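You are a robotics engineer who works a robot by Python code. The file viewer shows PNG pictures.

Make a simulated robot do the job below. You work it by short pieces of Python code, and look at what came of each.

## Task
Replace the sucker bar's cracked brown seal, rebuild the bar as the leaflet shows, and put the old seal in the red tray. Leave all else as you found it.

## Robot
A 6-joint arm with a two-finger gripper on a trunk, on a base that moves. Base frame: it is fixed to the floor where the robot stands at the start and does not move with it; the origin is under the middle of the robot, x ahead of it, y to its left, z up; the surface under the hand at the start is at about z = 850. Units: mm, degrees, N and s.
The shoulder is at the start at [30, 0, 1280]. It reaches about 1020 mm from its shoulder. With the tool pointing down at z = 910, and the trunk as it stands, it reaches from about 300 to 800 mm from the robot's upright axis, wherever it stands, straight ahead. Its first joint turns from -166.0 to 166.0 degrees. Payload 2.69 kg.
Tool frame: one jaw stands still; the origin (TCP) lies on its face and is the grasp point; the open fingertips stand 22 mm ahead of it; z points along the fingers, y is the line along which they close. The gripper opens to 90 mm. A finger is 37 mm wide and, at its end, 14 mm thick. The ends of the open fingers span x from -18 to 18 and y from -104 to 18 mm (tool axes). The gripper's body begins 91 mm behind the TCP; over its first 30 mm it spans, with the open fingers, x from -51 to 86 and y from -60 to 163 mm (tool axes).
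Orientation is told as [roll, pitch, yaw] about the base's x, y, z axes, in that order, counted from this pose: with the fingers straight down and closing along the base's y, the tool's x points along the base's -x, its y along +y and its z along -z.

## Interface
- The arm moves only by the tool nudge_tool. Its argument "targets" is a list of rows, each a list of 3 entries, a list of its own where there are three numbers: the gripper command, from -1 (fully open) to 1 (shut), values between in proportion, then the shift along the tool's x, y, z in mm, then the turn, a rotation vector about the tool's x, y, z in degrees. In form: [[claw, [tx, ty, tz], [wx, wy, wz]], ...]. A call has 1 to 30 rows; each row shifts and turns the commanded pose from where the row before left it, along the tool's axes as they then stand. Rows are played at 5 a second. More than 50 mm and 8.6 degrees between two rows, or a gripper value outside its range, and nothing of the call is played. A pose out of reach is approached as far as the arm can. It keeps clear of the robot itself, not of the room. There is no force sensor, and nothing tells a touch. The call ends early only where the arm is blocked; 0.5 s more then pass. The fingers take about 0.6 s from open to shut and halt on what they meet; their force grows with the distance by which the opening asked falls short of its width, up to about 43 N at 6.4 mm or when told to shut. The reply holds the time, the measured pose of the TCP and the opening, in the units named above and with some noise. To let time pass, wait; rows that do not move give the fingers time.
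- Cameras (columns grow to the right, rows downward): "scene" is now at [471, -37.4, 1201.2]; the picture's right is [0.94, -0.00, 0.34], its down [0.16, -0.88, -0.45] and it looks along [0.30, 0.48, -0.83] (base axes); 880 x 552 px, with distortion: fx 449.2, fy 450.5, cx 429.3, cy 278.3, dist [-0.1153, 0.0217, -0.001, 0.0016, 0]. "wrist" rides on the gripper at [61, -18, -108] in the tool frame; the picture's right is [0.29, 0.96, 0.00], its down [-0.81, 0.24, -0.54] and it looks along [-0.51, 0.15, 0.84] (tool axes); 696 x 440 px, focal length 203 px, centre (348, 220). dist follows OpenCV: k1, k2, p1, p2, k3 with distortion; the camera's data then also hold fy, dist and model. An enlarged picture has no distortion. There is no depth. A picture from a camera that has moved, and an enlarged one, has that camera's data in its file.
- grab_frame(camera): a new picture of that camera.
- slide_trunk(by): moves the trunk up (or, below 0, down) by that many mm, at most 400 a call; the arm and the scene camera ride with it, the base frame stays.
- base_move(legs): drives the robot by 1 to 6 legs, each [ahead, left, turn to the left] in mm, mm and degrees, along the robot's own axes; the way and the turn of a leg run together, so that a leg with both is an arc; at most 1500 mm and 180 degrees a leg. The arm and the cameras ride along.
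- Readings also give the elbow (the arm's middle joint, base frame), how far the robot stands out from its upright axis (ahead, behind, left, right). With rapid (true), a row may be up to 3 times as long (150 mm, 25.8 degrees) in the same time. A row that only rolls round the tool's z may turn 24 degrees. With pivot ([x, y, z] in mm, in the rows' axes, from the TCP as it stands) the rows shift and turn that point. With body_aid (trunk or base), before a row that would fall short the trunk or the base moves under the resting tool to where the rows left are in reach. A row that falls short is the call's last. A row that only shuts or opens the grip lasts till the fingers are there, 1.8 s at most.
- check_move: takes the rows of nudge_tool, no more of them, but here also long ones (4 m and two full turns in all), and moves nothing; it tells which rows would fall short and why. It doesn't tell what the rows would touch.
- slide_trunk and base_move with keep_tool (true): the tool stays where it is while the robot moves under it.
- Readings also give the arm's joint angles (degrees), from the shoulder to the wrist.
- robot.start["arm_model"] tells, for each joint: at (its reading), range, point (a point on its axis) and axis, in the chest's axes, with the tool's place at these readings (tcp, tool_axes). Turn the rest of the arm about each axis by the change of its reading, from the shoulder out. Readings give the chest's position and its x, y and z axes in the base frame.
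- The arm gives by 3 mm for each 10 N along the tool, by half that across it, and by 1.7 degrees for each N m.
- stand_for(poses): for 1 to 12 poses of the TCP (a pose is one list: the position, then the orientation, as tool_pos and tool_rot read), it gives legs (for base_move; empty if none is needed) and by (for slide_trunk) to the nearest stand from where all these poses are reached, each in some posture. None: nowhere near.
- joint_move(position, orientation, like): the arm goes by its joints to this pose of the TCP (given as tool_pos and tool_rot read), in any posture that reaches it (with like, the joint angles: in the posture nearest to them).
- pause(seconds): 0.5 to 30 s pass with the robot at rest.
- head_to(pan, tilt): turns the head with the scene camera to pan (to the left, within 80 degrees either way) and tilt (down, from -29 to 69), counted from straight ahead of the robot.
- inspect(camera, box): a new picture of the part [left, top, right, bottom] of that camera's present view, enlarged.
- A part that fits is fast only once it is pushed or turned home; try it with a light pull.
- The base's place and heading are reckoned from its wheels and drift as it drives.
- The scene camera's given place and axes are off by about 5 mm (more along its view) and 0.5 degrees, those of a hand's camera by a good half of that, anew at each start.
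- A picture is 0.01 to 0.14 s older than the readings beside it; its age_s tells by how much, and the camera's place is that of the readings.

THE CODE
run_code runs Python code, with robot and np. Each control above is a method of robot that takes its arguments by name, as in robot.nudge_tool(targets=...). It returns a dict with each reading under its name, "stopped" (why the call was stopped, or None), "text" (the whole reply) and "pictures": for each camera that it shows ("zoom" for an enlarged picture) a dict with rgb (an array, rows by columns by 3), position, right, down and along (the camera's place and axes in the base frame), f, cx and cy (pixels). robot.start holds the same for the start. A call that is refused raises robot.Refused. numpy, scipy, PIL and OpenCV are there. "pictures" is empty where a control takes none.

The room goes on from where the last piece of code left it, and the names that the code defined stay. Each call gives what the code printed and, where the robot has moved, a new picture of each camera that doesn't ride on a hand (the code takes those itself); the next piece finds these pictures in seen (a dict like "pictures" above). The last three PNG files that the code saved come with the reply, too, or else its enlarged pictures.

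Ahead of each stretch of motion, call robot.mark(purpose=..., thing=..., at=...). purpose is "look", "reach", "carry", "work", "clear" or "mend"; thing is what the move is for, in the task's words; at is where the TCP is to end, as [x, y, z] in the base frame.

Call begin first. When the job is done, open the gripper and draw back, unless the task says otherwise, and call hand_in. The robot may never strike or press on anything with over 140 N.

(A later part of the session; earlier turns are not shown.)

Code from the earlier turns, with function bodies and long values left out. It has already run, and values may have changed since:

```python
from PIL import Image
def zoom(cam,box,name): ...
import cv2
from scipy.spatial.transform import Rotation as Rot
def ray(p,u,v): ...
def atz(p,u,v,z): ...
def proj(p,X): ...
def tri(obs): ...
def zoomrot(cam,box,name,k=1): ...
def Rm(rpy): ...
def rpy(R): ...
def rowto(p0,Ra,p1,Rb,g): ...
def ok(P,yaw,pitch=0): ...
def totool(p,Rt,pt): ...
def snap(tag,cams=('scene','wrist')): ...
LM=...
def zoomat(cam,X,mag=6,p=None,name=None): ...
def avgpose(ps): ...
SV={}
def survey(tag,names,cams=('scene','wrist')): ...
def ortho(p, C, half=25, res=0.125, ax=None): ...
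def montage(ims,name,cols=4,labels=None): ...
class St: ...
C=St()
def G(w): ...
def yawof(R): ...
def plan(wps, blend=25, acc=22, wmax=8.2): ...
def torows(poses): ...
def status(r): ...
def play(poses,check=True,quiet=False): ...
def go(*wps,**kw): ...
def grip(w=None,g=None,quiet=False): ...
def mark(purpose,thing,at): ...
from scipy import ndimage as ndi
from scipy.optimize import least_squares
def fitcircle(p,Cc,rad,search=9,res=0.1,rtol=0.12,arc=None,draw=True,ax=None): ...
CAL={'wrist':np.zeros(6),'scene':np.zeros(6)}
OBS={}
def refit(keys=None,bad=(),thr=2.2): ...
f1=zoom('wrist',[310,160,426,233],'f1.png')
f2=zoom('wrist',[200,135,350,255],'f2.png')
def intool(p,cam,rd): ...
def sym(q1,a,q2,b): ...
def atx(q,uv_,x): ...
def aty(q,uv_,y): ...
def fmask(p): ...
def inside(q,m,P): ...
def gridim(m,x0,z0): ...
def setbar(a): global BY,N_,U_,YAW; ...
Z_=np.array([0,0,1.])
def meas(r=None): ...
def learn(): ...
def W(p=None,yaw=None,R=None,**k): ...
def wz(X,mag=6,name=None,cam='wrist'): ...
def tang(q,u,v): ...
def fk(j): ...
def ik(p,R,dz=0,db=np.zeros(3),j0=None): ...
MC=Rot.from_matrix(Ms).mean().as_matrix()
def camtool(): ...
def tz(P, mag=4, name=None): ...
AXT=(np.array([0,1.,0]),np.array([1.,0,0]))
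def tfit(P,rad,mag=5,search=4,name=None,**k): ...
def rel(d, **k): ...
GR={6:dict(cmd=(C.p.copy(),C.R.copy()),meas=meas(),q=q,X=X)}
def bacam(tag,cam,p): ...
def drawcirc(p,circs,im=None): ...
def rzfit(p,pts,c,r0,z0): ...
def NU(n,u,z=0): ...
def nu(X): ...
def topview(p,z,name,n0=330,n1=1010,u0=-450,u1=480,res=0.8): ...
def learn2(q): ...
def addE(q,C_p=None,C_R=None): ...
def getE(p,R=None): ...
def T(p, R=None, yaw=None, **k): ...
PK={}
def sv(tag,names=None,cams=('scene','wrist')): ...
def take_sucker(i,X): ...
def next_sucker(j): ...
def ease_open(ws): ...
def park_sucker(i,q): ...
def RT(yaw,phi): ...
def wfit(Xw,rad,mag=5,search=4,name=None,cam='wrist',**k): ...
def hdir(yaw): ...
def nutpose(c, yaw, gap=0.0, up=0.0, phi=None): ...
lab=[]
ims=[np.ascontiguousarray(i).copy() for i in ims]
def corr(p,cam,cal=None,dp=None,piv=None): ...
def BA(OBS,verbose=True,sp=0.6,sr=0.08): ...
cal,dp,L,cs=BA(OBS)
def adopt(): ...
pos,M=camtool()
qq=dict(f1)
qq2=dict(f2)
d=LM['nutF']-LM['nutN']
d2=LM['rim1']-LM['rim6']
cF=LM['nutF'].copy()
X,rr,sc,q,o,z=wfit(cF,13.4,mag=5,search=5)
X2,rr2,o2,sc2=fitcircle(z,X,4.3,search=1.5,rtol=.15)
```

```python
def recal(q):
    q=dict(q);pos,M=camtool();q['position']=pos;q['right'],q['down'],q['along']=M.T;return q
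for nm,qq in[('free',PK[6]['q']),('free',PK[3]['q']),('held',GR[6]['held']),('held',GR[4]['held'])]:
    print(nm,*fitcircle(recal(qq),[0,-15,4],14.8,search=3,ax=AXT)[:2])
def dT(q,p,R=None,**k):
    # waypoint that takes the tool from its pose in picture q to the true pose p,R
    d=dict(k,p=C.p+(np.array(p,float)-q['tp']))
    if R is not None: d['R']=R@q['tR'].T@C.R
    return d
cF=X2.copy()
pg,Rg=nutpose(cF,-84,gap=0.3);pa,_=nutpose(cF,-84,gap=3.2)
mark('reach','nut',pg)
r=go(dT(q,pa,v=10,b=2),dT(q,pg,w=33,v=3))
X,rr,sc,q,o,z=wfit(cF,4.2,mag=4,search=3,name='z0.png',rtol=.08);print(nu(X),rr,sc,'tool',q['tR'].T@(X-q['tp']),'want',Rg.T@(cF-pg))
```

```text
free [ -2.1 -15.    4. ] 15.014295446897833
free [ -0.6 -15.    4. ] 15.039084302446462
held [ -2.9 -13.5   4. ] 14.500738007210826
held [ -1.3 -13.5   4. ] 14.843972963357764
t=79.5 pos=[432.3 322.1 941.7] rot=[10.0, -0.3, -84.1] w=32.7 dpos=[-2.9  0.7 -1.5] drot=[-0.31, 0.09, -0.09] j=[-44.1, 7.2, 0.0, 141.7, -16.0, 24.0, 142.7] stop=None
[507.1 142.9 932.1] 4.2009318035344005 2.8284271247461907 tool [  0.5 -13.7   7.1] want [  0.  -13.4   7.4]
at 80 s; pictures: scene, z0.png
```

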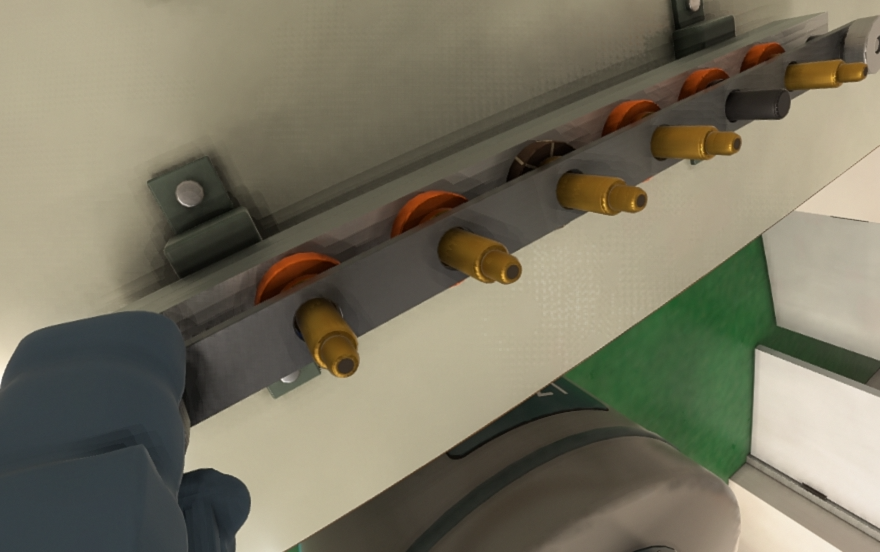

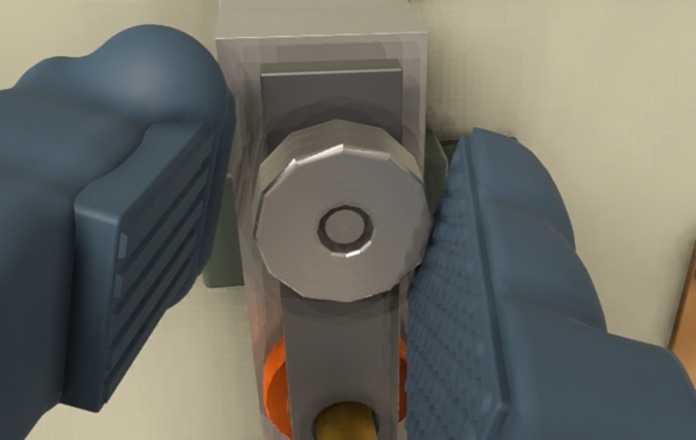

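```python
r=play([(C.p-hdir(-84)*1.0,C.R,G(27)),(C.p-hdir(-84)*1.0,C.R,1.0),(C.p-hdir(-84)*1.0,C.R,1.0)],check=False)
X,rr,sc,q,o,z=wfit(cF,4.2,mag=4,search=3,name='z0.png',rtol=.08);print(nu(X),rr,sc,'tool',q['tR'].T@(X-q['tp']),q['tp'])
def turnposes(piv,ang,step=8.0,dz=0.,g=None):
    n=int(np.ceil(abs(ang)/step));out=[]
    for k in range(1,n+1):
        D=Rot.from_euler('z',ang*k/n,degrees=True).as_matrix()
        out.append((piv+D@(C.p-piv)+Z_*dz*k/n,D@C.R,C.g if g is None else g))
    return out
piv=C.p+C.R@(q['tR'].T@(X-q['tp']))
for a in(295,305):
    ps=turnposes(piv,a,step=20);print(a,robot.check_move(targets=torows(ps))['text'])
```

```text
t=80.4 pos=[430.2 322.3 942.6] rot=[10.1, -0.2, -84.1] w=25.7 dpos=[-4.   1.  -0.6] drot=[-0.2, -0.0, -0.09] j=[-44.3, 7.1, 0.0, 141.8, -16.1, 24.1, 143.1] stop=None
[508.1 142.9 932.1] 4.230416791866165 2.819668171191088 tool [  0.2 -12.5   8.3] [430.2 321.5 942.5]
295 every row is in reach
305 every row is in reach
at 80 s; pictures: scene, z0.png
```

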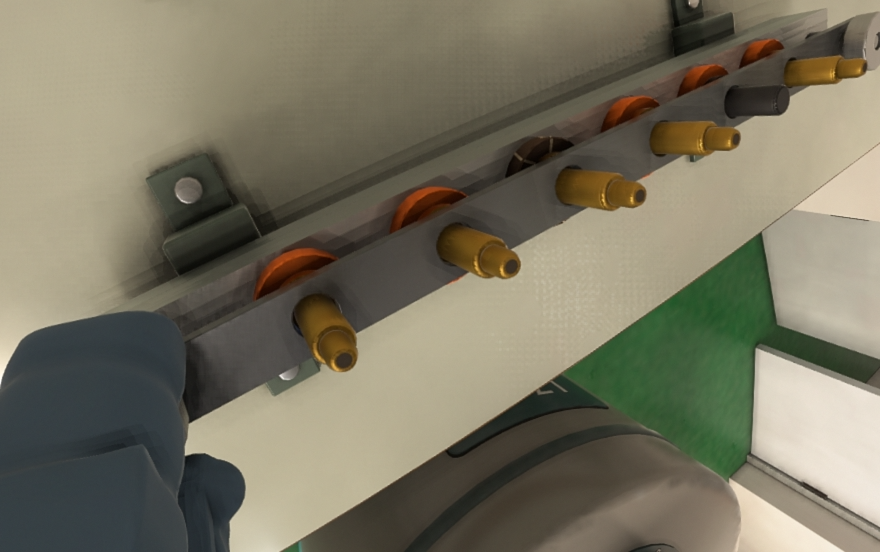

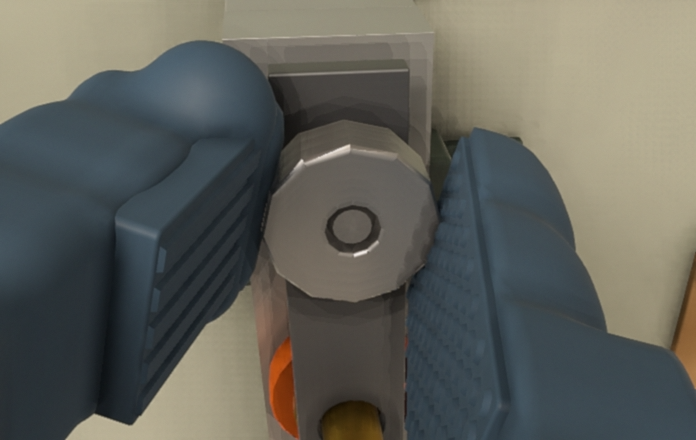

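```python
NF=dict(q0=q,X0=X,cmd0=(C.p.copy(),C.R.copy()),piv=piv.copy(),z0=z)
mark('work','nut',nutpose(cF,221)[0])
r=play(turnposes(piv,120,dz=0.5));piv=piv+Z_*0.5
X,rr,sc,q,o,z=wfit(cF,4.2,mag=4,search=3,name='z0.png',rtol=.08);print(nu(X),rr,sc,'tool',q['tR'].T@(X-q['tp']),q['tp'])
```

```text
t=83.8 pos=[413.4 331.5 943. ] rot=[9.9, 0.2, 36.5] w=24.6 dpos=[-3.7  2.3 -0.7] drot=[-0.3, 0.04, 0.51] j=[-35.9, 9.5, 0.0, 138.0, 17.9, 33.8, -15.2] stop=None
[508.6 142.5 932.1] 4.245371940584526 2.7212568091944997 tool [  0.2 -12.3   8.4] [413.8 329.1 942.5]
at 84 s; pictures: scene, z0.png
```

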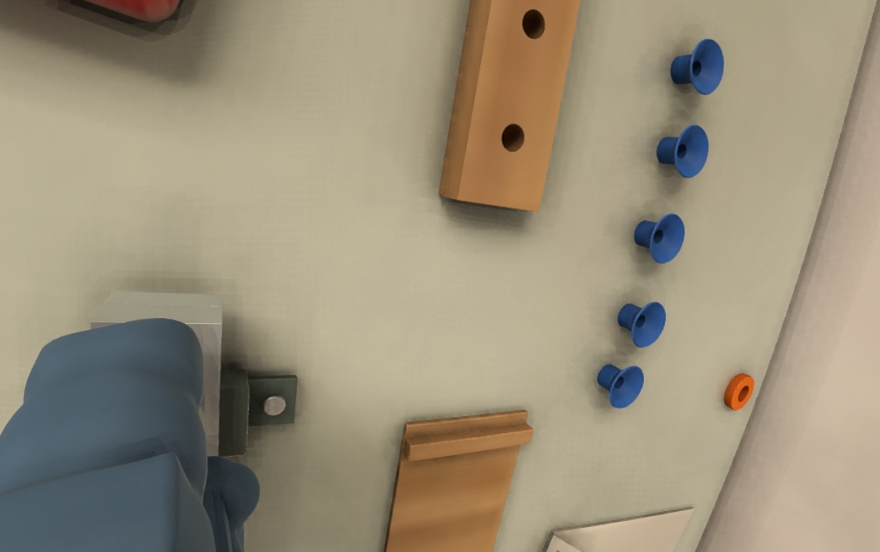

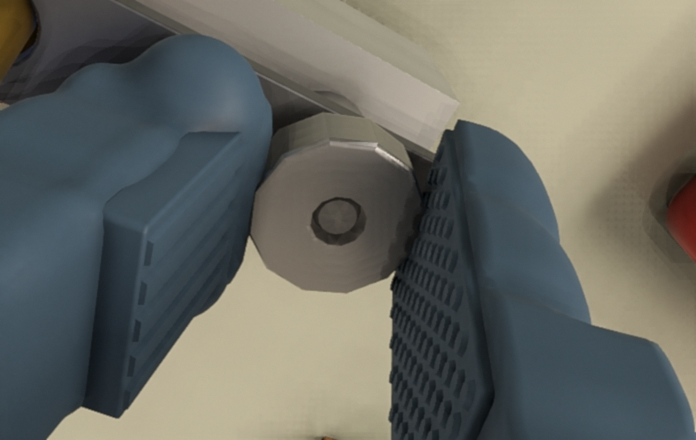

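```python
sv('M',['seal','hole1','boltFR','boltFL','boltNR','nutN'])
def stud(z,X,name=None):
    # depth of the stud's top under the nut's top, by parallax
    S,rr,o,sc=fitcircle(z,X,2.7,search=3,rtol=.2,res=0.05)
    v=X-z['position'];h=v[:2]/np.linalg.norm(v[:2]);d=-((S-X)[:2]@h)*abs(v[2])/np.linalg.norm(v[:2])
    print('stud depth',round(d,2),'r',round(rr,2),'sc',round(sc,2),'side',round(np.cross(h,(S-X)[:2]),2));return o
o0=stud(NF['z0'],NF['X0']);o1=stud(z,X)
r=play(turnposes(piv,185,dz=1.0));piv=piv+Z_*1.0
X,rr,sc,q,o,z=wfit(cF+Z_*1,4.2,mag=6,search=3,name='z0.png',rtol=.08);print(nu(X),rr,sc,'tool',q['tR'].T@(X-q['tp']),q['tp'])
o2=stud(z,X);montage([o0,o1,o2],'m1.png',3)
```

```text
Traceback (most recent call last):
  File "code53", line 8, in <module>
    o0=stud(NF['z0'],NF['X0']);o1=stud(z,X)
  File "code53", line 7, in stud
    print('stud depth',round(d,2),'r',round(rr,2),'sc',round(sc,2),'side',round(np.cross(h,(S-X)[:2]),2));return o
                                                                          ~~~~~^^^^^^^^^^^^^^^^^^^^^^^^^
TypeError: type numpy.ndarray doesn't define __round__ method
at 84 s; pictures: 520_zoom.png, 521_zoom.png, 522_zoom.png
```

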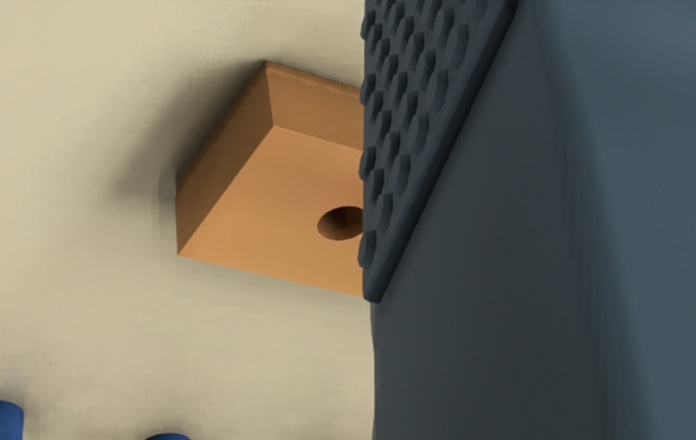

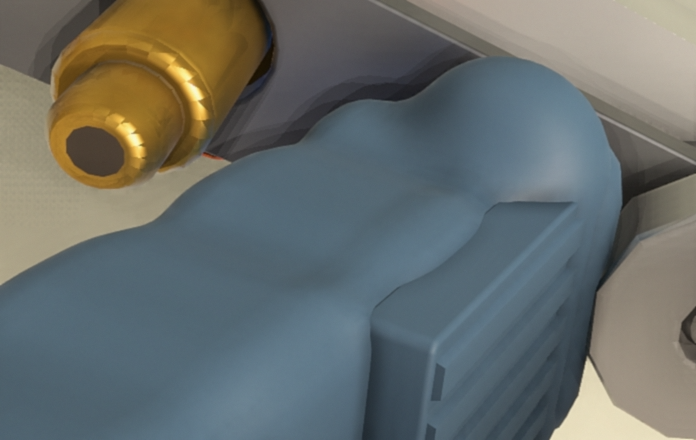

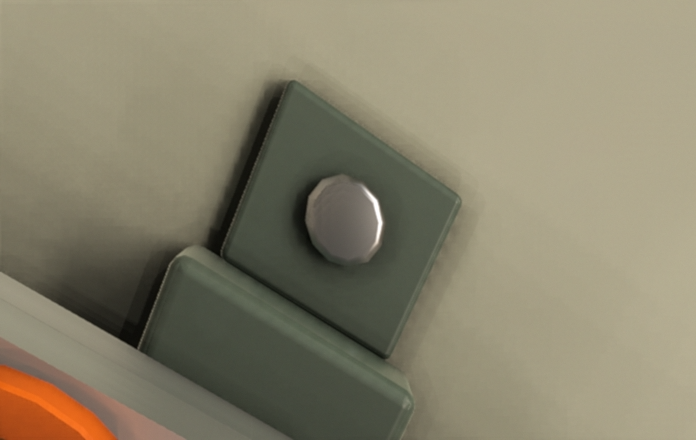

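```python
def stud(z,X,name=None):
    S,rr,o,sc=fitcircle(z,X,2.7,search=3,rtol=.2,res=0.05)
    v=X-z['position'];h=v[:2]/np.linalg.norm(v[:2]);e=(S-X)[:2];d=-(e@h)*abs(v[2])/np.linalg.norm(v[:2])
    print(f'stud depth {d:.2f} r {rr:.2f} sc {sc:.2f} side {h[0]*e[1]-h[1]*e[0]:.2f}');return o
o0=stud(NF['z0'],NF['X0']);o1=stud(z,X)
r=play(turnposes(piv,185,dz=1.0));piv=piv+Z_*1.0
X,rr,sc,q,o,z=wfit(cF+Z_*1,4.2,mag=6,search=3,name='z0.png',rtol=.08);print(nu(X),rr,sc,'tool',q['tR'].T@(X-q['tp']),q['tp'])
o2=stud(z,X);montage([o0,o1,o2],'m1.png',3)
```

```text
stud depth 0.90 r 2.98 sc 2.64 side 0.01
stud depth 1.86 r 3.16 sc 2.15 side -0.01
t=89.0 pos=[426.3 313.8 944.1] rot=[10.1, -0.2, -138.7] w=24.6 dpos=[-4.1  1.8 -0.6] drot=[-0.12, 0.16, 0.31] j=[-46.0, 9.7, 0.0, 137.6, -17.8, 34.9, -160.2] stop=None
[506.7 144.1 933.1] 4.313432014839827 2.759400538037363 tool [ -0.5 -12.1  10. ] [424.7 313.8 945.1]
stud depth 2.22 r 3.07 sc 1.92 side -0.04
at 89 s; pictures: scene, z0.png, m1.png
```

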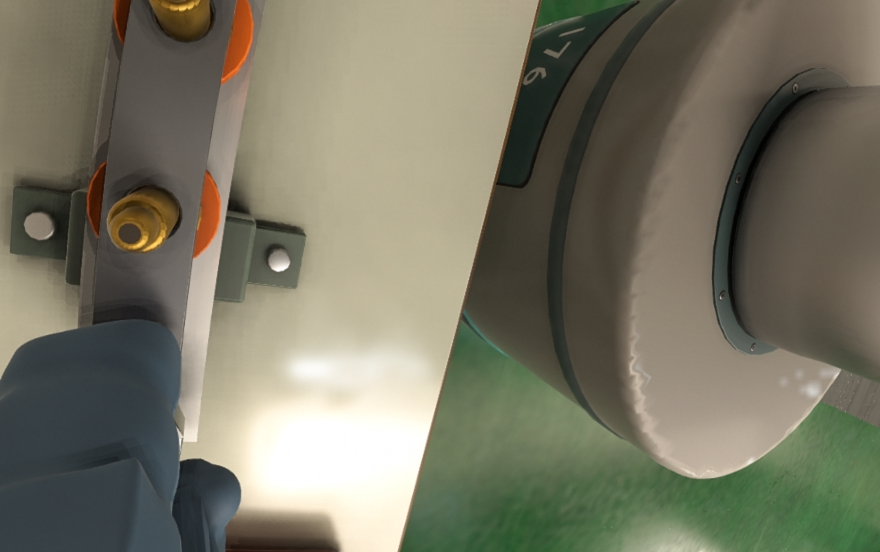

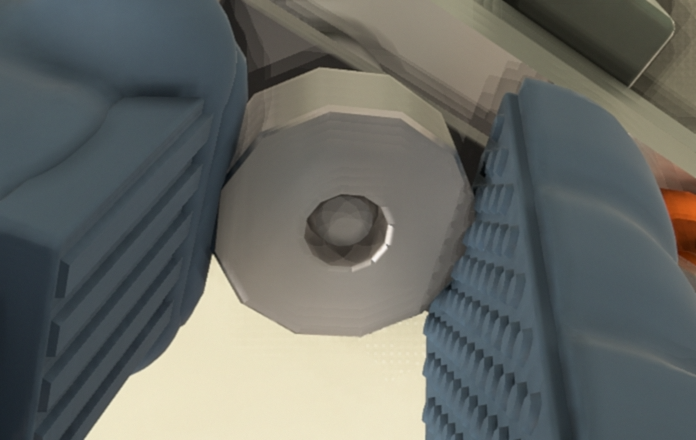

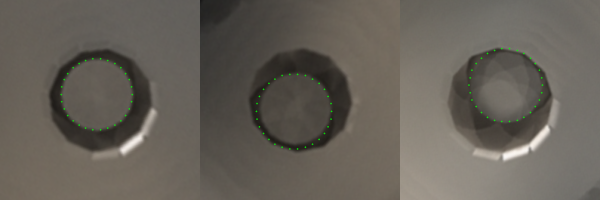

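```python
mark('work','nut',q['tp']+Z_*4)
r=go(dict(p=C.p+Z_*4,v=2))
X,rr,sc,q,o,z=wfit(cF+Z_*4,4.2,mag=6,search=3,name='z0.png',rtol=.08);print(nu(X),rr,sc,'tool',q['tR'].T@(X-q['tp']),q['tp'])
```

```text
t=89.5 pos=[426.3 313.7 944.1] rot=[10.3, -0.2, -138.5] w=24.6 dpos=[-4.1  1.7 -4.6] drot=[-0.27, 0.03, 0.51] j=[-46.1, 9.6, 0.0, 137.8, -17.9, 35.0, -160.1] stop=None
[507.9 145.3 936.1] 4.19080671987803 2.8219392750158216 tool [  1.1 -12.4   7. ] [424.8 313.8 945.2]
at 90 s; pictures: scene, z0.png
```

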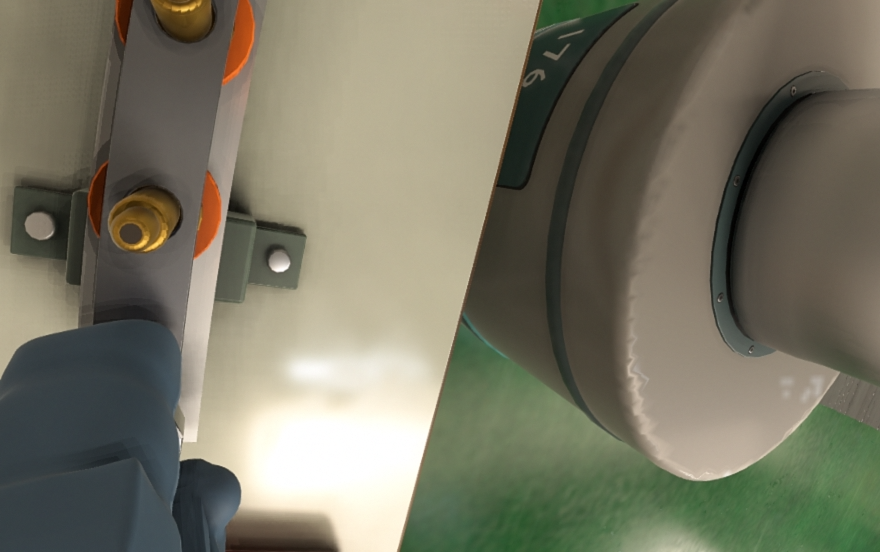

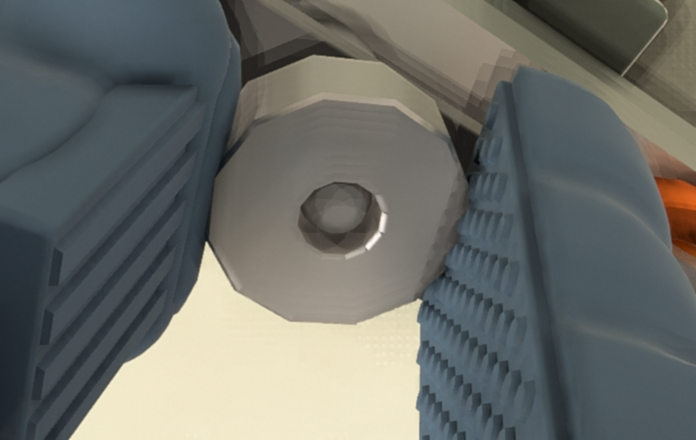

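```python
def ease_open(ws,dp=np.zeros(3)):
    return play([(C.p+dp,C.R.copy(),G(w)) for w in ws],check=False,quiet=True)
def rollback(p_end,R_end,roll,up=34,wopen=38):
    # from the released pose: back off, rise, roll about the tool's z, come to p_end,R_end (commanded values)
    h=C.R[:,1]*[1,1,0];h/=np.linalg.norm(h)
    ps=plan([dict(p=C.p+h*3+Z_*3,v=8,b=2),dict(p=C.p+h*3+Z_*up,w=wopen,v=25)])
    p,R,g=ps[-1];n=int(np.ceil(abs(roll)/23.5))
    for k in range(1,n+1): ps.append((p,R@Rot.from_euler('z',roll*k/n,degrees=True).as_matrix(),g))
    sv_=(C.p,C.R,C.g);C.p,C.R,C.g=ps[-1]
    try: ps+=plan([dict(p=p_end,R=R_end,v=20)])
    finally: C.p,C.R,C.g=sv_
    return ps
def torows(poses):
    rows=[];p,R=C.p,C.R
    for p1,R1,g in poses:
        rw=rowto(p,R,p1,R1,g)
        rw[1]=[0. if abs(x)<1e-6 else x for x in rw[1]];rw[2]=[0. if abs(x)<1e-6 else x for x in rw[2]]
        rows.append(rw);p,R=p1,R1
    return rows
mark('clear','nut',q['tp']+Z_*34)
play([(C.p-Z_*3.5,C.R,C.g)]+[(C.p-Z_*3.5,C.R,G(w)) for w in(22,27,33)],check=False,quiet=True)
cF=LM['nutF'].copy();cF[2]=934.5
ph,Rh=nutpose(cF,-79,gap=4,up=18);w_=T(ph,R=Rh)
mark('reach','nut',nutpose(cF,-79)[0])
ps=rollback(w_['p'],w_['R'],300,up=32);print(len(ps))
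r=play(ps)
X,rr,sc,q,o,z=wfit(cF,4.2,mag=5,search=5,name='z0.png',rtol=.08);print(nu(X),rr,sc,'tool err',q['tp']-ph);addE(q)
o=stud(z,X)
def flats(z,X):
    th=np.radians(np.arange(0,360,1.));im=ortho(z,X,18,0.1).astype(float);f=ndi.gaussian_filter(im,(1,1,0));best=[]
    v=z['position']-X;far=np.cos(th-np.arctan2(v[1],v[0]))<0.3
    for a in np.arange(0,30,1.):
        sc=0
        for ap in np.arange(12.2,14.01,.1):
            rr=ap/np.cos(((th-np.radians(a)+np.radians(15))%np.radians(30))-np.radians(15))
            s=[np.stack([ndi.map_coordinates(f[...,c],[180-(rr+d)*10*np.sin(th),180+(rr+d)*10*np.cos(th)],order=1) for c in range(3)],-1) for d in(-.12,.12)]
            sc=max(sc,np.sqrt(np.linalg.norm(s[1]-s[0],axis=1))[far].mean())
        best.append(sc)
    return float(np.argmax(best))
print('flats at',flats(z,X))
```

```text
18
t=95.7 pos=[437.2 323.7 964.7] rot=[9.9, 0.0, -78.8] w=37.7 dpos=[-1.8  1.   1.1] drot=[-0.2, 0.17, 0.18] j=[-43.0, 4.2, 0.0, 140.1, -11.1, 27.7, 131.7] stop=None
[507.1 143.3 934.5] 4.189010931830935 2.8284271247461907 tool err [ 0.6 -1.6  3. ]
stud depth 2.41 r 3.06 sc 2.33 side 0.02
flats at 18.0
at 96 s; pictures: scene, z0.png
```

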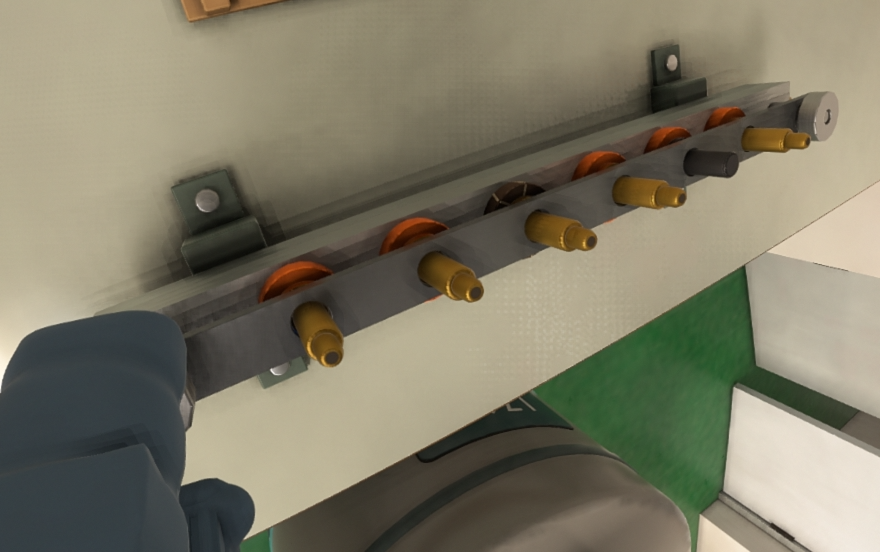

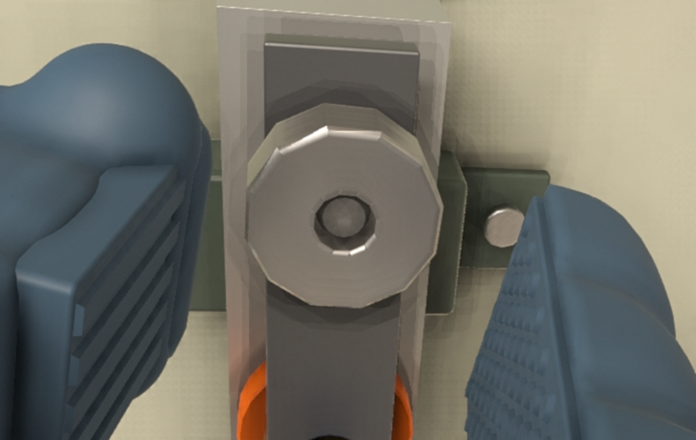

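```python
print('first flats',flats(NF['z0'],NF['X0']))
def grip_nut(q,c,yaw,ztop=None):
    pg,Rg=nutpose(c,yaw,gap=0.3);pa,_=nutpose(c,yaw,gap=3.0)
    mark('reach','nut',pg)
    go(dT(q,pa,Rg,v=10,b=2),dT(q,pg,w=32,v=3),quiet=True)
    X,rr,sc,q,o,z=wfit(c,4.2,mag=4,search=4,rtol=.08)
    v=q['tR'].T@(X-q['tp']);want=Rg.T@(c-pg);print('before closing',v,'want',want,round(sc,2))
    sh=-hdir(yaw)*np.clip(1.0+(want[1]-v[1]),0,3)
    play([(C.p+sh,C.R,G(27)),(C.p+sh,C.R,1.0),(C.p+sh,C.R,1.0)],check=False)
    X,rr,sc,q,o,z=wfit(c,4.2,mag=5,search=3,name='z0.png',rtol=.08);v=q['tR'].T@(X-q['tp']);print('held',nu(X),round(rr,2),round(sc,2),'tool',v,q['tp'])
    return q,X,z,C.p+C.R@v
cF=X.copy();cF[2]=934.0
q,X,z,piv=grip_nut(q,cF,-72)
mark('work','nut',nutpose(cF,111)[0])
zs=q['tp'][2];tot=0
for a,dz in[(64,3.5),(40,0.3),(40,0.3),(39,0.3)]:
    r=play(turnposes(piv,a,dz=dz));piv=piv+Z_*dz;tot+=a
    q=tz([0,-12,8],5,name=f't{tot}.png');print(tot,'rise',round(q['tp'][2]-zs,1),'lag',round(q['tp'][2]-C.p[2],1))
```

```text
first flats 6.0
before closing [  0.2 -13.9   5.1] want [ -0.  -13.4   7.4] 2.81
t=97.9 pos=[430.2 325.  942. ] rot=[10.2, 0.4, -71.9] w=26.7 dpos=[-2.   1.  -0.1] drot=[0.18, 0.18, 0.18] j=[-43.1, 6.6, 0.0, 142.5, -11.0, 21.8, 125.2] stop=None
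held [507.4 143.9 934. ] 4.16 2.83 tool [  0.1 -13.2   5.1] [429.8 324.8 941.4]
t=99.9 pos=[420.2 333.1 942.2] rot=[10.1, 0.5, -7.7] w=26.7 dpos=[-2.3  0.8 -3.4] drot=[-0.17, 0.35, 0.38] j=[-37.4, 7.2, 0.0, 141.5, 17.4, 25.2, 30.1] stop=None
64 rise 1.4 lag -2.8
t=101.3 pos=[413.8 330.  942.5] rot=[10.1, 0.2, 32.1] w=26.7 dpos=[-0.6 -0.7 -3.4] drot=[-0.2, -0.1, 0.18] j=[-36.1, 9.1, 0.0, 138.8, 18.8, 32.8, -11.6] stop=None
104 rise 1.0 lag -3.6
t=102.6 pos=[408.8 323.  943.2] rot=[10.2, 0.3, 72.0] w=26.7 dpos=[-0.5 -1.2 -3. ] drot=[-0.16, -0.07, 0.08] j=[-37.0, 11.3, 0.0, 135.4, 12.7, 39.9, -45.0] stop=None
144 rise 1.0 lag -3.8
t=104.0 pos=[409.5 316.8 943.1] rot=[10.2, 0.1, 110.8] w=26.7 dpos=[ 0.1  0.6 -3.4] drot=[0.11, -0.08, -0.12] j=[-39.5, 12.5, 0.0, 133.6, 4.5, 43.6, -74.6] stop=None
183 rise 2.1 lag -3.1
at 104 s; pictures: scene, t104.png, t144.png, t183.png
```

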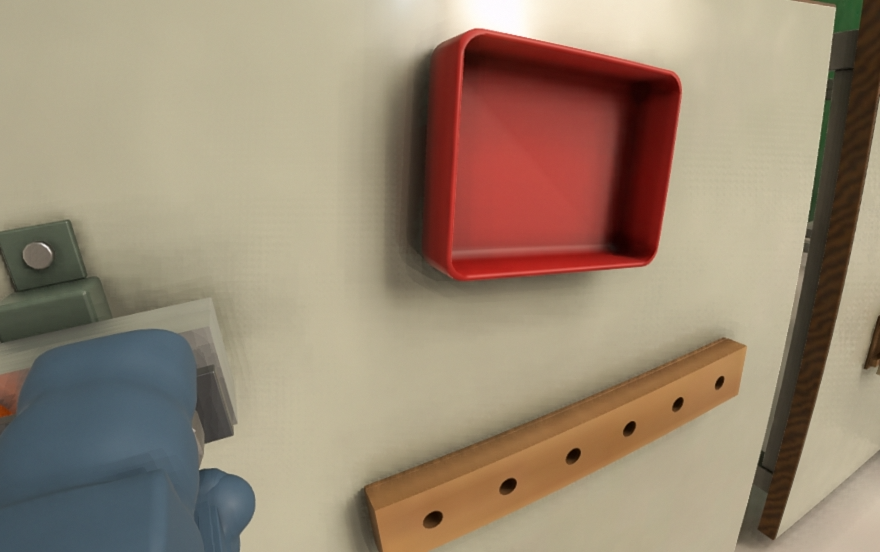

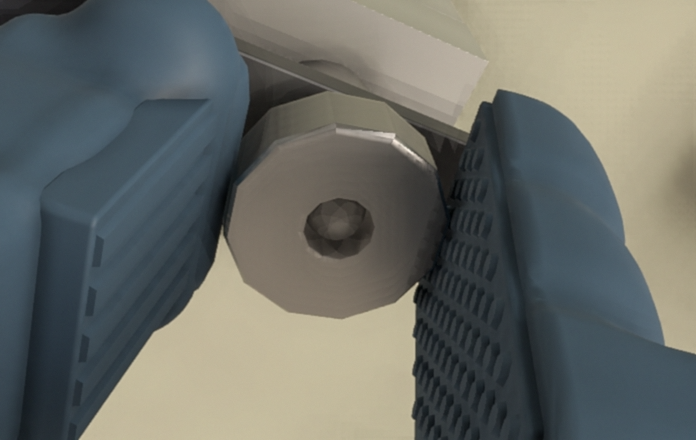

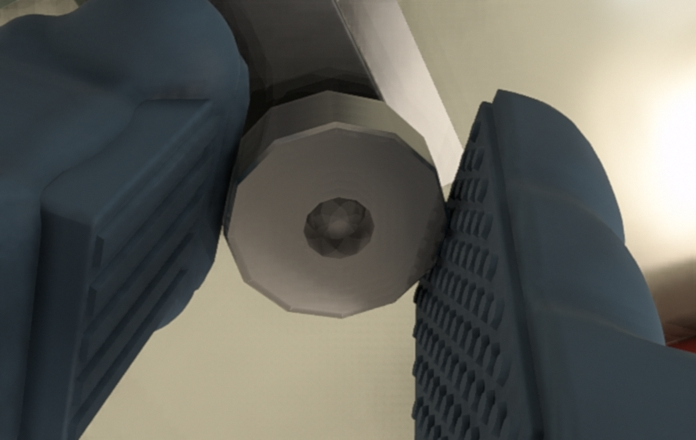

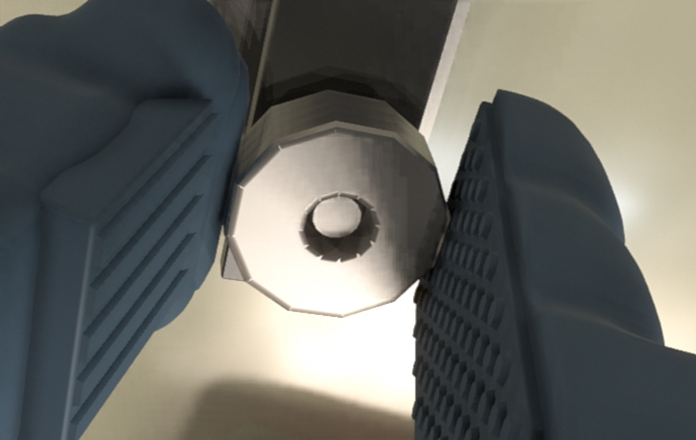

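```python
for a,dz in[(64,0.3),(48,0.3)]:
    r=play(turnposes(piv,a,dz=dz));piv=piv+Z_*dz;tot+=a
    q=tz([0,-12,8],5,name=f't{tot}.png');print(tot,'rise',round(q['tp'][2]-zs,1),'lag',round(q['tp'][2]-C.p[2],1))
    if (q['tp'][2]+r['tool_pos'][2])/2-C.p[2]>-1.2: break
```

```text
t=105.9 pos=[418.3 309.7 943.9] rot=[10.2, 0.0, 174.6] w=26.7 dpos=[-1.3  1.3 -2.9] drot=[0.13, 0.16, -0.32] j=[-44.4, 11.6, 0.0, 134.6, -10.0, 41.7, -122.0] stop=None
247 rise 2.9 lag -2.5
t=107.5 pos=[427.6 314.  944.3] rot=[10.2, 0.0, -137.0] w=26.7 dpos=[-1.3  2.5 -2.8] drot=[-0.03, 0.21, 0.08] j=[-46.2, 9.3, 0.0, 138.0, -18.4, 34.4, -161.1] stop=None
295 rise 2.3 lag -3.5
at 108 s; pictures: scene, t247.png, t295.png
```

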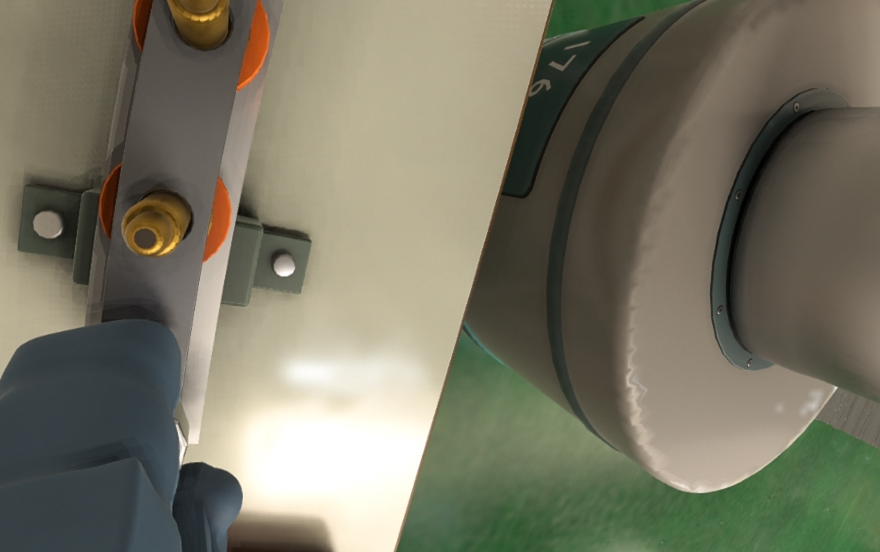

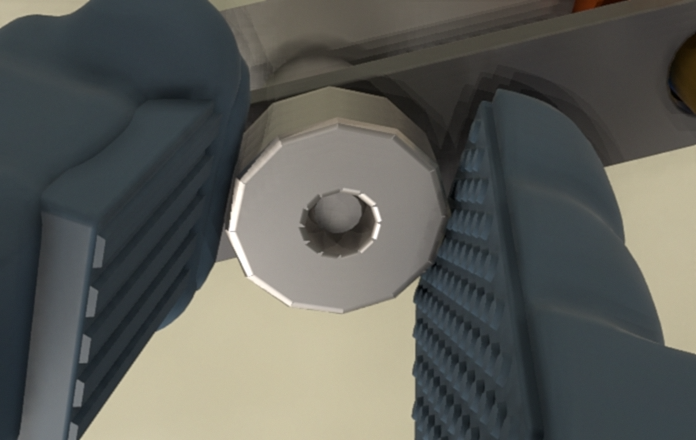

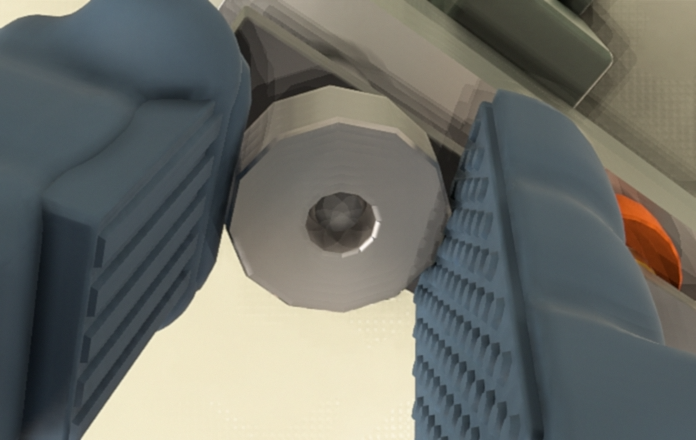

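```python
def regrip(q,c,yaw,roll,unload,up=32):
    mark('clear','nut',q['tp']+Z_*up)
    play([(C.p+Z_*unload,C.R,C.g)]+[(C.p+Z_*unload,C.R,G(w)) for w in(22,27,33)],check=False,quiet=True)
    ph,Rh=nutpose(c,yaw,gap=4,up=18);w_=T(ph,R=Rh)
    mark('reach','nut',nutpose(c,yaw)[0])
    play(rollback(w_['p'],w_['R'],roll,up=up))
    X,rr,sc,q,o,z=wfit(c,4.2,mag=5,search=5,name='z0.png',rtol=.08);print(nu(X),round(rr,2),round(sc,2),'tool err',q['tp']-ph);addE(q)
    fl=flats(z,X);print('flats',fl);o=stud(z,X);Image.fromarray(o).save('stud.png')
    return q,X,z,fl
cF=LM['nutF'].copy();cF[2]=935
q,X,z,fl=regrip(q,cF,-75,298,-3.0)
```

```text
t=112.9 pos=[434.  326.9 961.9] rot=[10.2, 0.0, -74.9] w=38.1 dpos=[-4.3  2.  -0.1] drot=[-0.17, 0.02, 0.15] j=[-43.3, 4.6, 0.0, 140.3, -11.0, 26.5, 128.1] stop=None
[508.2 143.4 935. ] 4.22 2.82 tool err [0.9 2.1 0.4]
flats 13.0
stud depth 2.89 r 2.90 sc 1.86 side 0.00
at 113 s; pictures: scene, z0.png, stud.png
```

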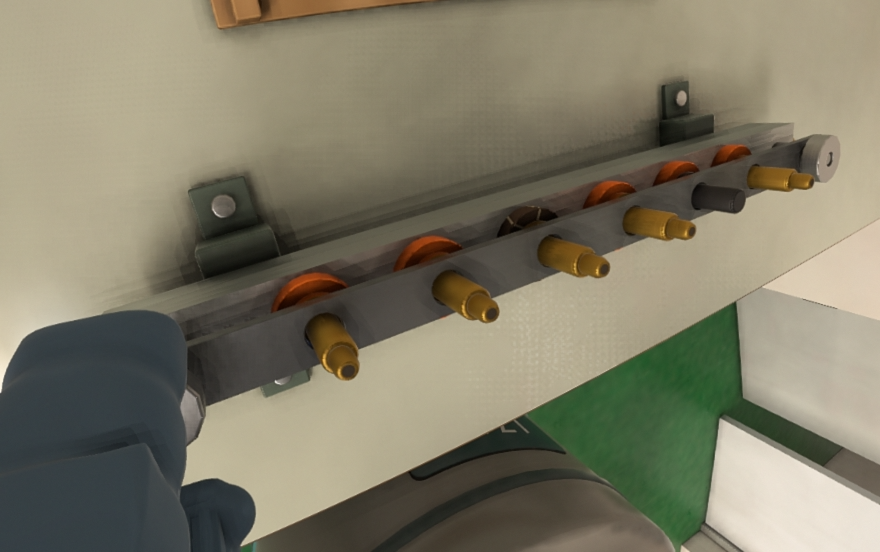

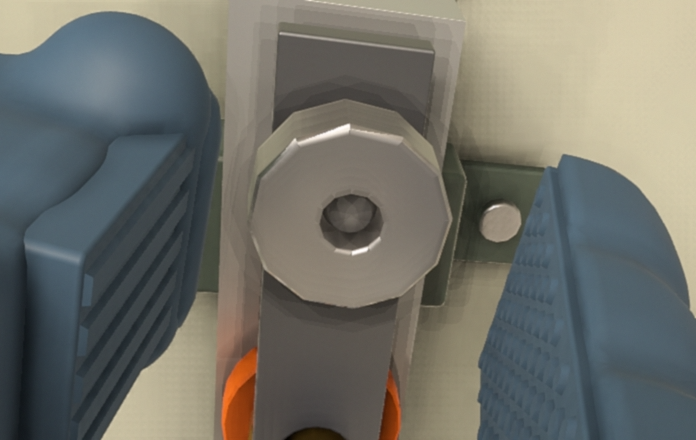

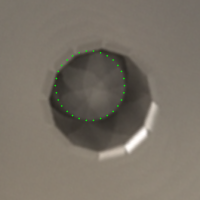

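```python
cF=X.copy();cF[2]=935.0
q,X,z,piv=grip_nut(q,cF,-77)
mark('work','nut',nutpose(cF,111)[0])
zs=q['tp'][2];e0=(q['tp'][2]+C.last['tool_pos'][2])/2-C.p[2];tot=0;print('e0',e0)
for a,dz in[(64,3.5),(64,0.3),(60,0.3),(56,0.3),(56,0.3)]:
    r=play(turnposes(piv,a,dz=dz));piv=piv+Z_*dz;tot+=a
    q=tz([0,-12,8],5,name=f't{tot}.png');lag=(q['tp'][2]+r['tool_pos'][2])/2-C.p[2]
    print(tot,'rise',round(q['tp'][2]-zs,1),'lag',round(lag,1))
    if lag>-1.5: break
```

```text
before closing [  0.6 -13.9   7.1] want [  0.  -13.4   7.4] 2.8
t=114.8 pos=[429.4 322.3 944.8] rot=[10.0, -0.1, -76.9] w=25.6 dpos=[-3.4  1.2  1.1] drot=[-0.26, -0.0, 0.14] j=[-43.6, 6.5, 0.0, 142.2, -13.5, 23.2, 132.8] stop=None
held [507.2 142.5 935. ] 4.22 2.8 tool [  0.8 -12.6   7.2] [429.7 321.6 944.3]
e0 0.9023250566883689
t=116.8 pos=[422.5 331.5 944.9] rot=[10.2, 0.3, -12.8] w=24.8 dpos=[-2.6  1.4 -2.3] drot=[0.17, 0.11, 0.24] j=[-37.3, 6.7, 0.0, 141.6, 16.1, 24.7, 36.1] stop=None
64 rise 1.6 lag -1.8
t=118.8 pos=[411.9 328.8 944.3] rot=[10.3, 0.1, 51.2] w=24.8 dpos=[-1.8  1.7 -3.2] drot=[0.19, 0.16, 0.24] j=[-35.9, 10.2, 0.0, 136.7, 16.6, 37.0, -28.7] stop=None
128 rise 0.6 lag -2.8
t=120.8 pos=[410.  318.8 945.1] rot=[10.5, 0.0, 111.2] w=24.8 dpos=[-1.1  2.5 -2.7] drot=[-0.02, 0.47, 0.24] j=[-39.3, 12.5, 0.0, 133.1, 4.8, 44.3, -75.3] stop=None
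188 rise 1.5 lag -2.3
t=122.5 pos=[416.3 311.9 945.6] rot=[10.3, -0.3, 167.0] w=24.8 dpos=[-2.1  3.1 -2.5] drot=[-0.13, 0.5, 0.04] j=[-43.8, 12.0, 0.0, 133.8, -7.8, 43.0, -116.8] stop=None
244 rise 2.1 lag -2.0
t=124.2 pos=[425.7 312.7 946.7] rot=[10.0, -0.2, -136.8] w=24.8 dpos=[-3.   2.  -1.7] drot=[-0.2, 0.3, 0.24] j=[-46.0, 9.2, 0.0, 137.9, -17.7, 34.8, -162.2] stop=None
300 rise 2.1 lag -1.8
at 124 s; pictures: scene, t188.png, t244.png, t300.png
```

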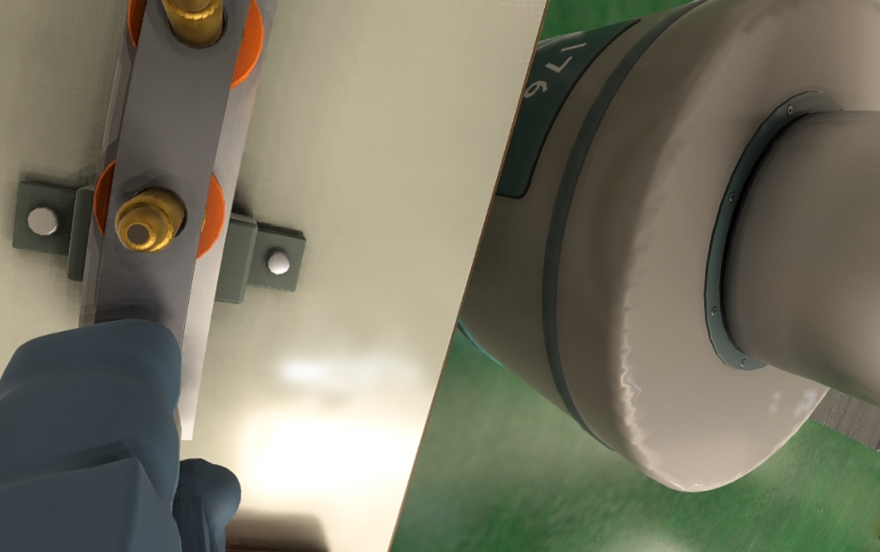

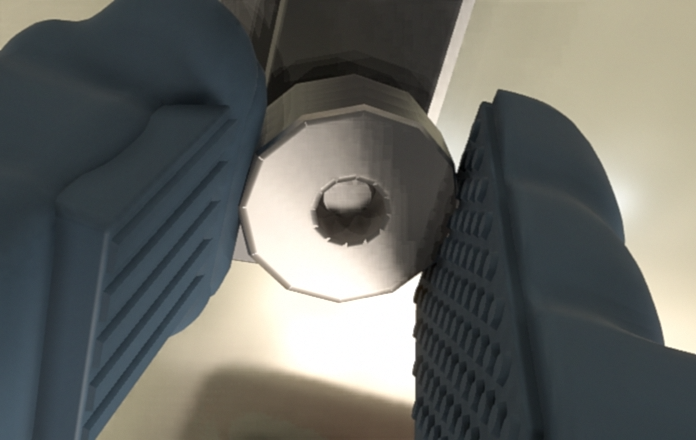

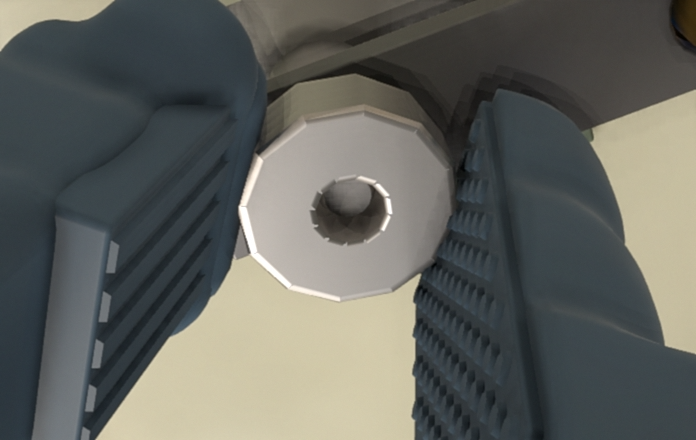

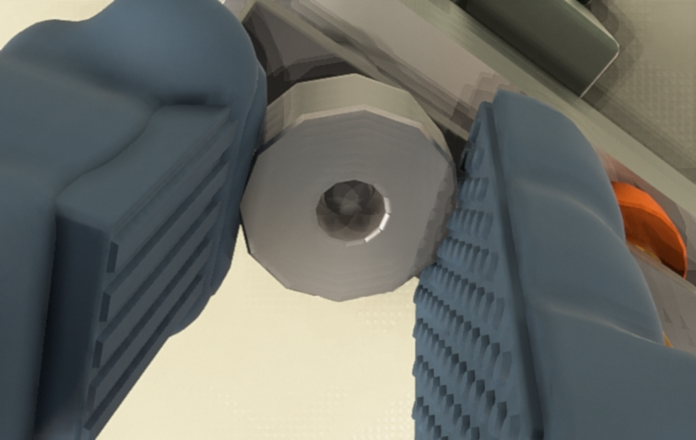

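```python
mark('work','nut',q['tp']+Z_*3)
qa=q
r=go(dict(p=C.p+Z_*3,v=2))
q=tz([0,-12,8],5,name='z0.png');print('rise',q['tp'][2]-qa['tp'][2])
```

```text
t=124.8 pos=[425.7 312.7 946.8] rot=[9.9, -0.2, -136.8] w=24.8 dpos=[-3.   2.  -4.6] drot=[-0.13, 0.37, 0.24] j=[-46.0, 9.0, 0.0, 138.0, -17.7, 34.9, -162.3] stop=None
rise 0.11041838709058993
at 125 s; pictures: scene, z0.png
```

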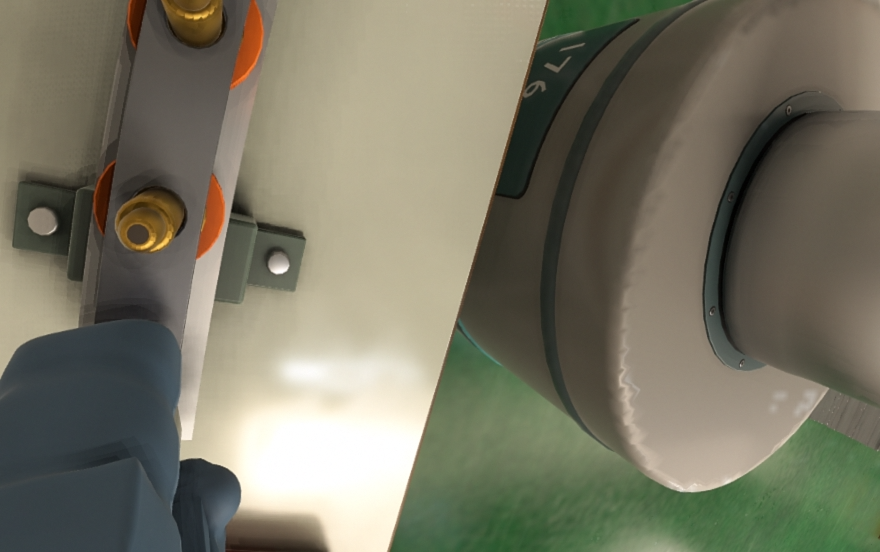

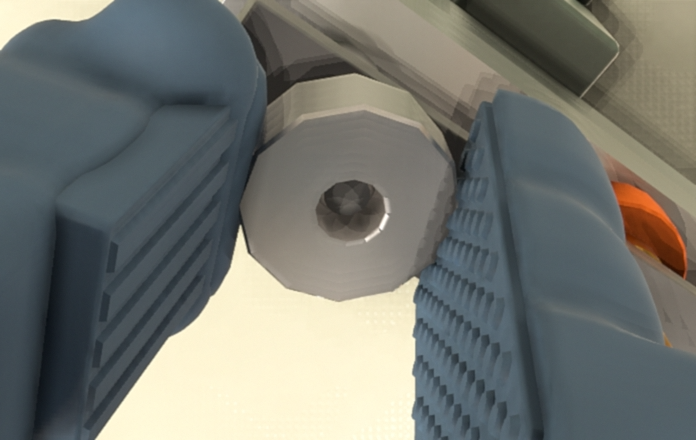

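```python
cF=LM['nutF'].copy();cF[2]=936.2
q,X,z,fl=regrip(q,cF,-77,300,-5.0)
zl=wz(cF-Z_*8,6,'a.png',cam='scene')
```

```text
t=130.6 pos=[436.3 323.2 962.7] rot=[10.4, 0.2, -76.9] w=38.0 dpos=[-1.7 -0.2 -0.3] drot=[0.09, -0.21, 0.15] j=[-42.8, 4.2, 0.0, 140.6, -11.2, 26.5, 129.6] stop=None
[506.3 144.8 936.2] 4.18 2.81 tool err [ 0.2 -1.3 -1.3]
flats 6.0
stud depth 3.51 r 2.72 sc 1.83 side 0.02
at 131 s; pictures: scene, z0.png, stud.png, a.png
```

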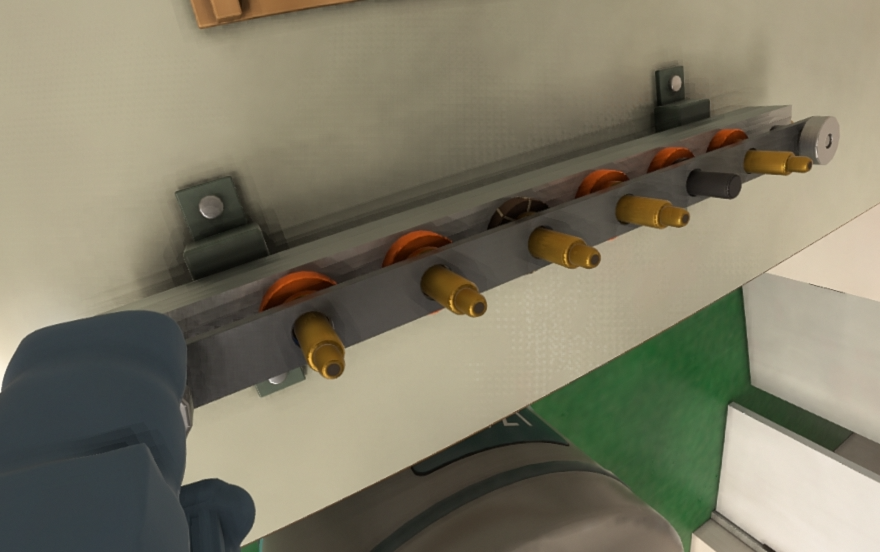

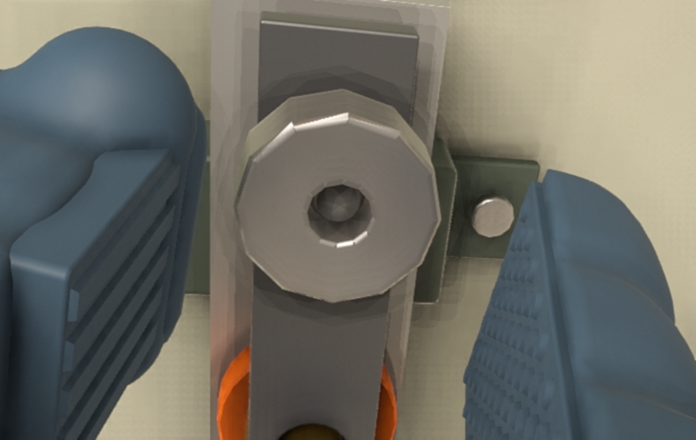

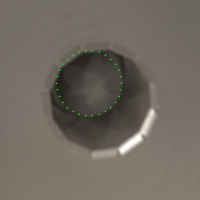

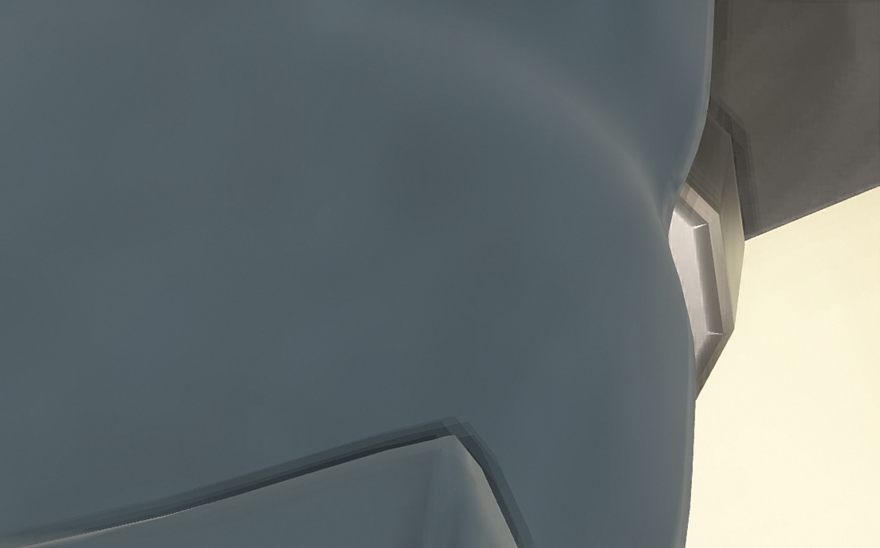

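```python
def unscrew(q,piv,steps,bias=4.0):
    zs=q['tp'][2];e0=(q['tp'][2]+C.last['tool_pos'][2])/2-C.p[2];tot=0;print('e0',round(e0,1))
    for k,a in enumerate(steps):
        dz=a*1.5/360+(bias if k==0 else 0)
        r=play(turnposes(piv,a,dz=dz),quiet=True);piv=piv+Z_*dz;tot+=a
        q=tz([0,-12,8],5,name='t.png');lag=(q['tp'][2]+r['tool_pos'][2])/2-C.p[2]
        print(tot,'yaw',r['tool_rot'][2],'rise',round(q['tp'][2]-zs,1),'lag',round(lag,1),'w',r['gripper_width'],'j6',r['joint angles'][6])
        if lag>-1.3: break
    return q,piv,tot
cF=X.copy()
q,X,z,piv=grip_nut(q,cF,-84)
mark('work','nut',nutpose(cF,111)[0])
q,piv,tot=unscrew(q,piv,[64,64,67,56,56])
```

```text
before closing [ -0.9 -13.4   7.7] want [  0.  -13.4   7.4] 2.82
t=132.8 pos=[429.5 325.8 945.5] rot=[10.0, 0.1, -84.1] w=25.2 dpos=[-1.9  2.7 -0.8] drot=[0.17, -0.05, 0.16] j=[-44.3, 6.5, 0.0, 141.6, -14.9, 24.6, 142.0] stop=None
held [507.4 143.7 936.2] 4.18 2.82 tool [ -1.3 -12.5   7.9] [429.2 323.4 946.1]
e0 -0.5
64 yaw -20.1 rise 1.2 lag -3.2 w 24.8 j6 47.5
128 yaw 43.9 rise 0.6 lag -3.7 w 24.4 j6 -21.9
195 yaw 110.9 rise 2.1 lag -3.1 w 24.4 j6 -75.1
251 yaw 166.9 rise 3.0 lag -2.5 w 24.4 j6 -116.6
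307 yaw -137.3 rise 2.8 lag -2.8 w 24.4 j6 -161.7
at 143 s; pictures: scene, z0.png, t.png
```

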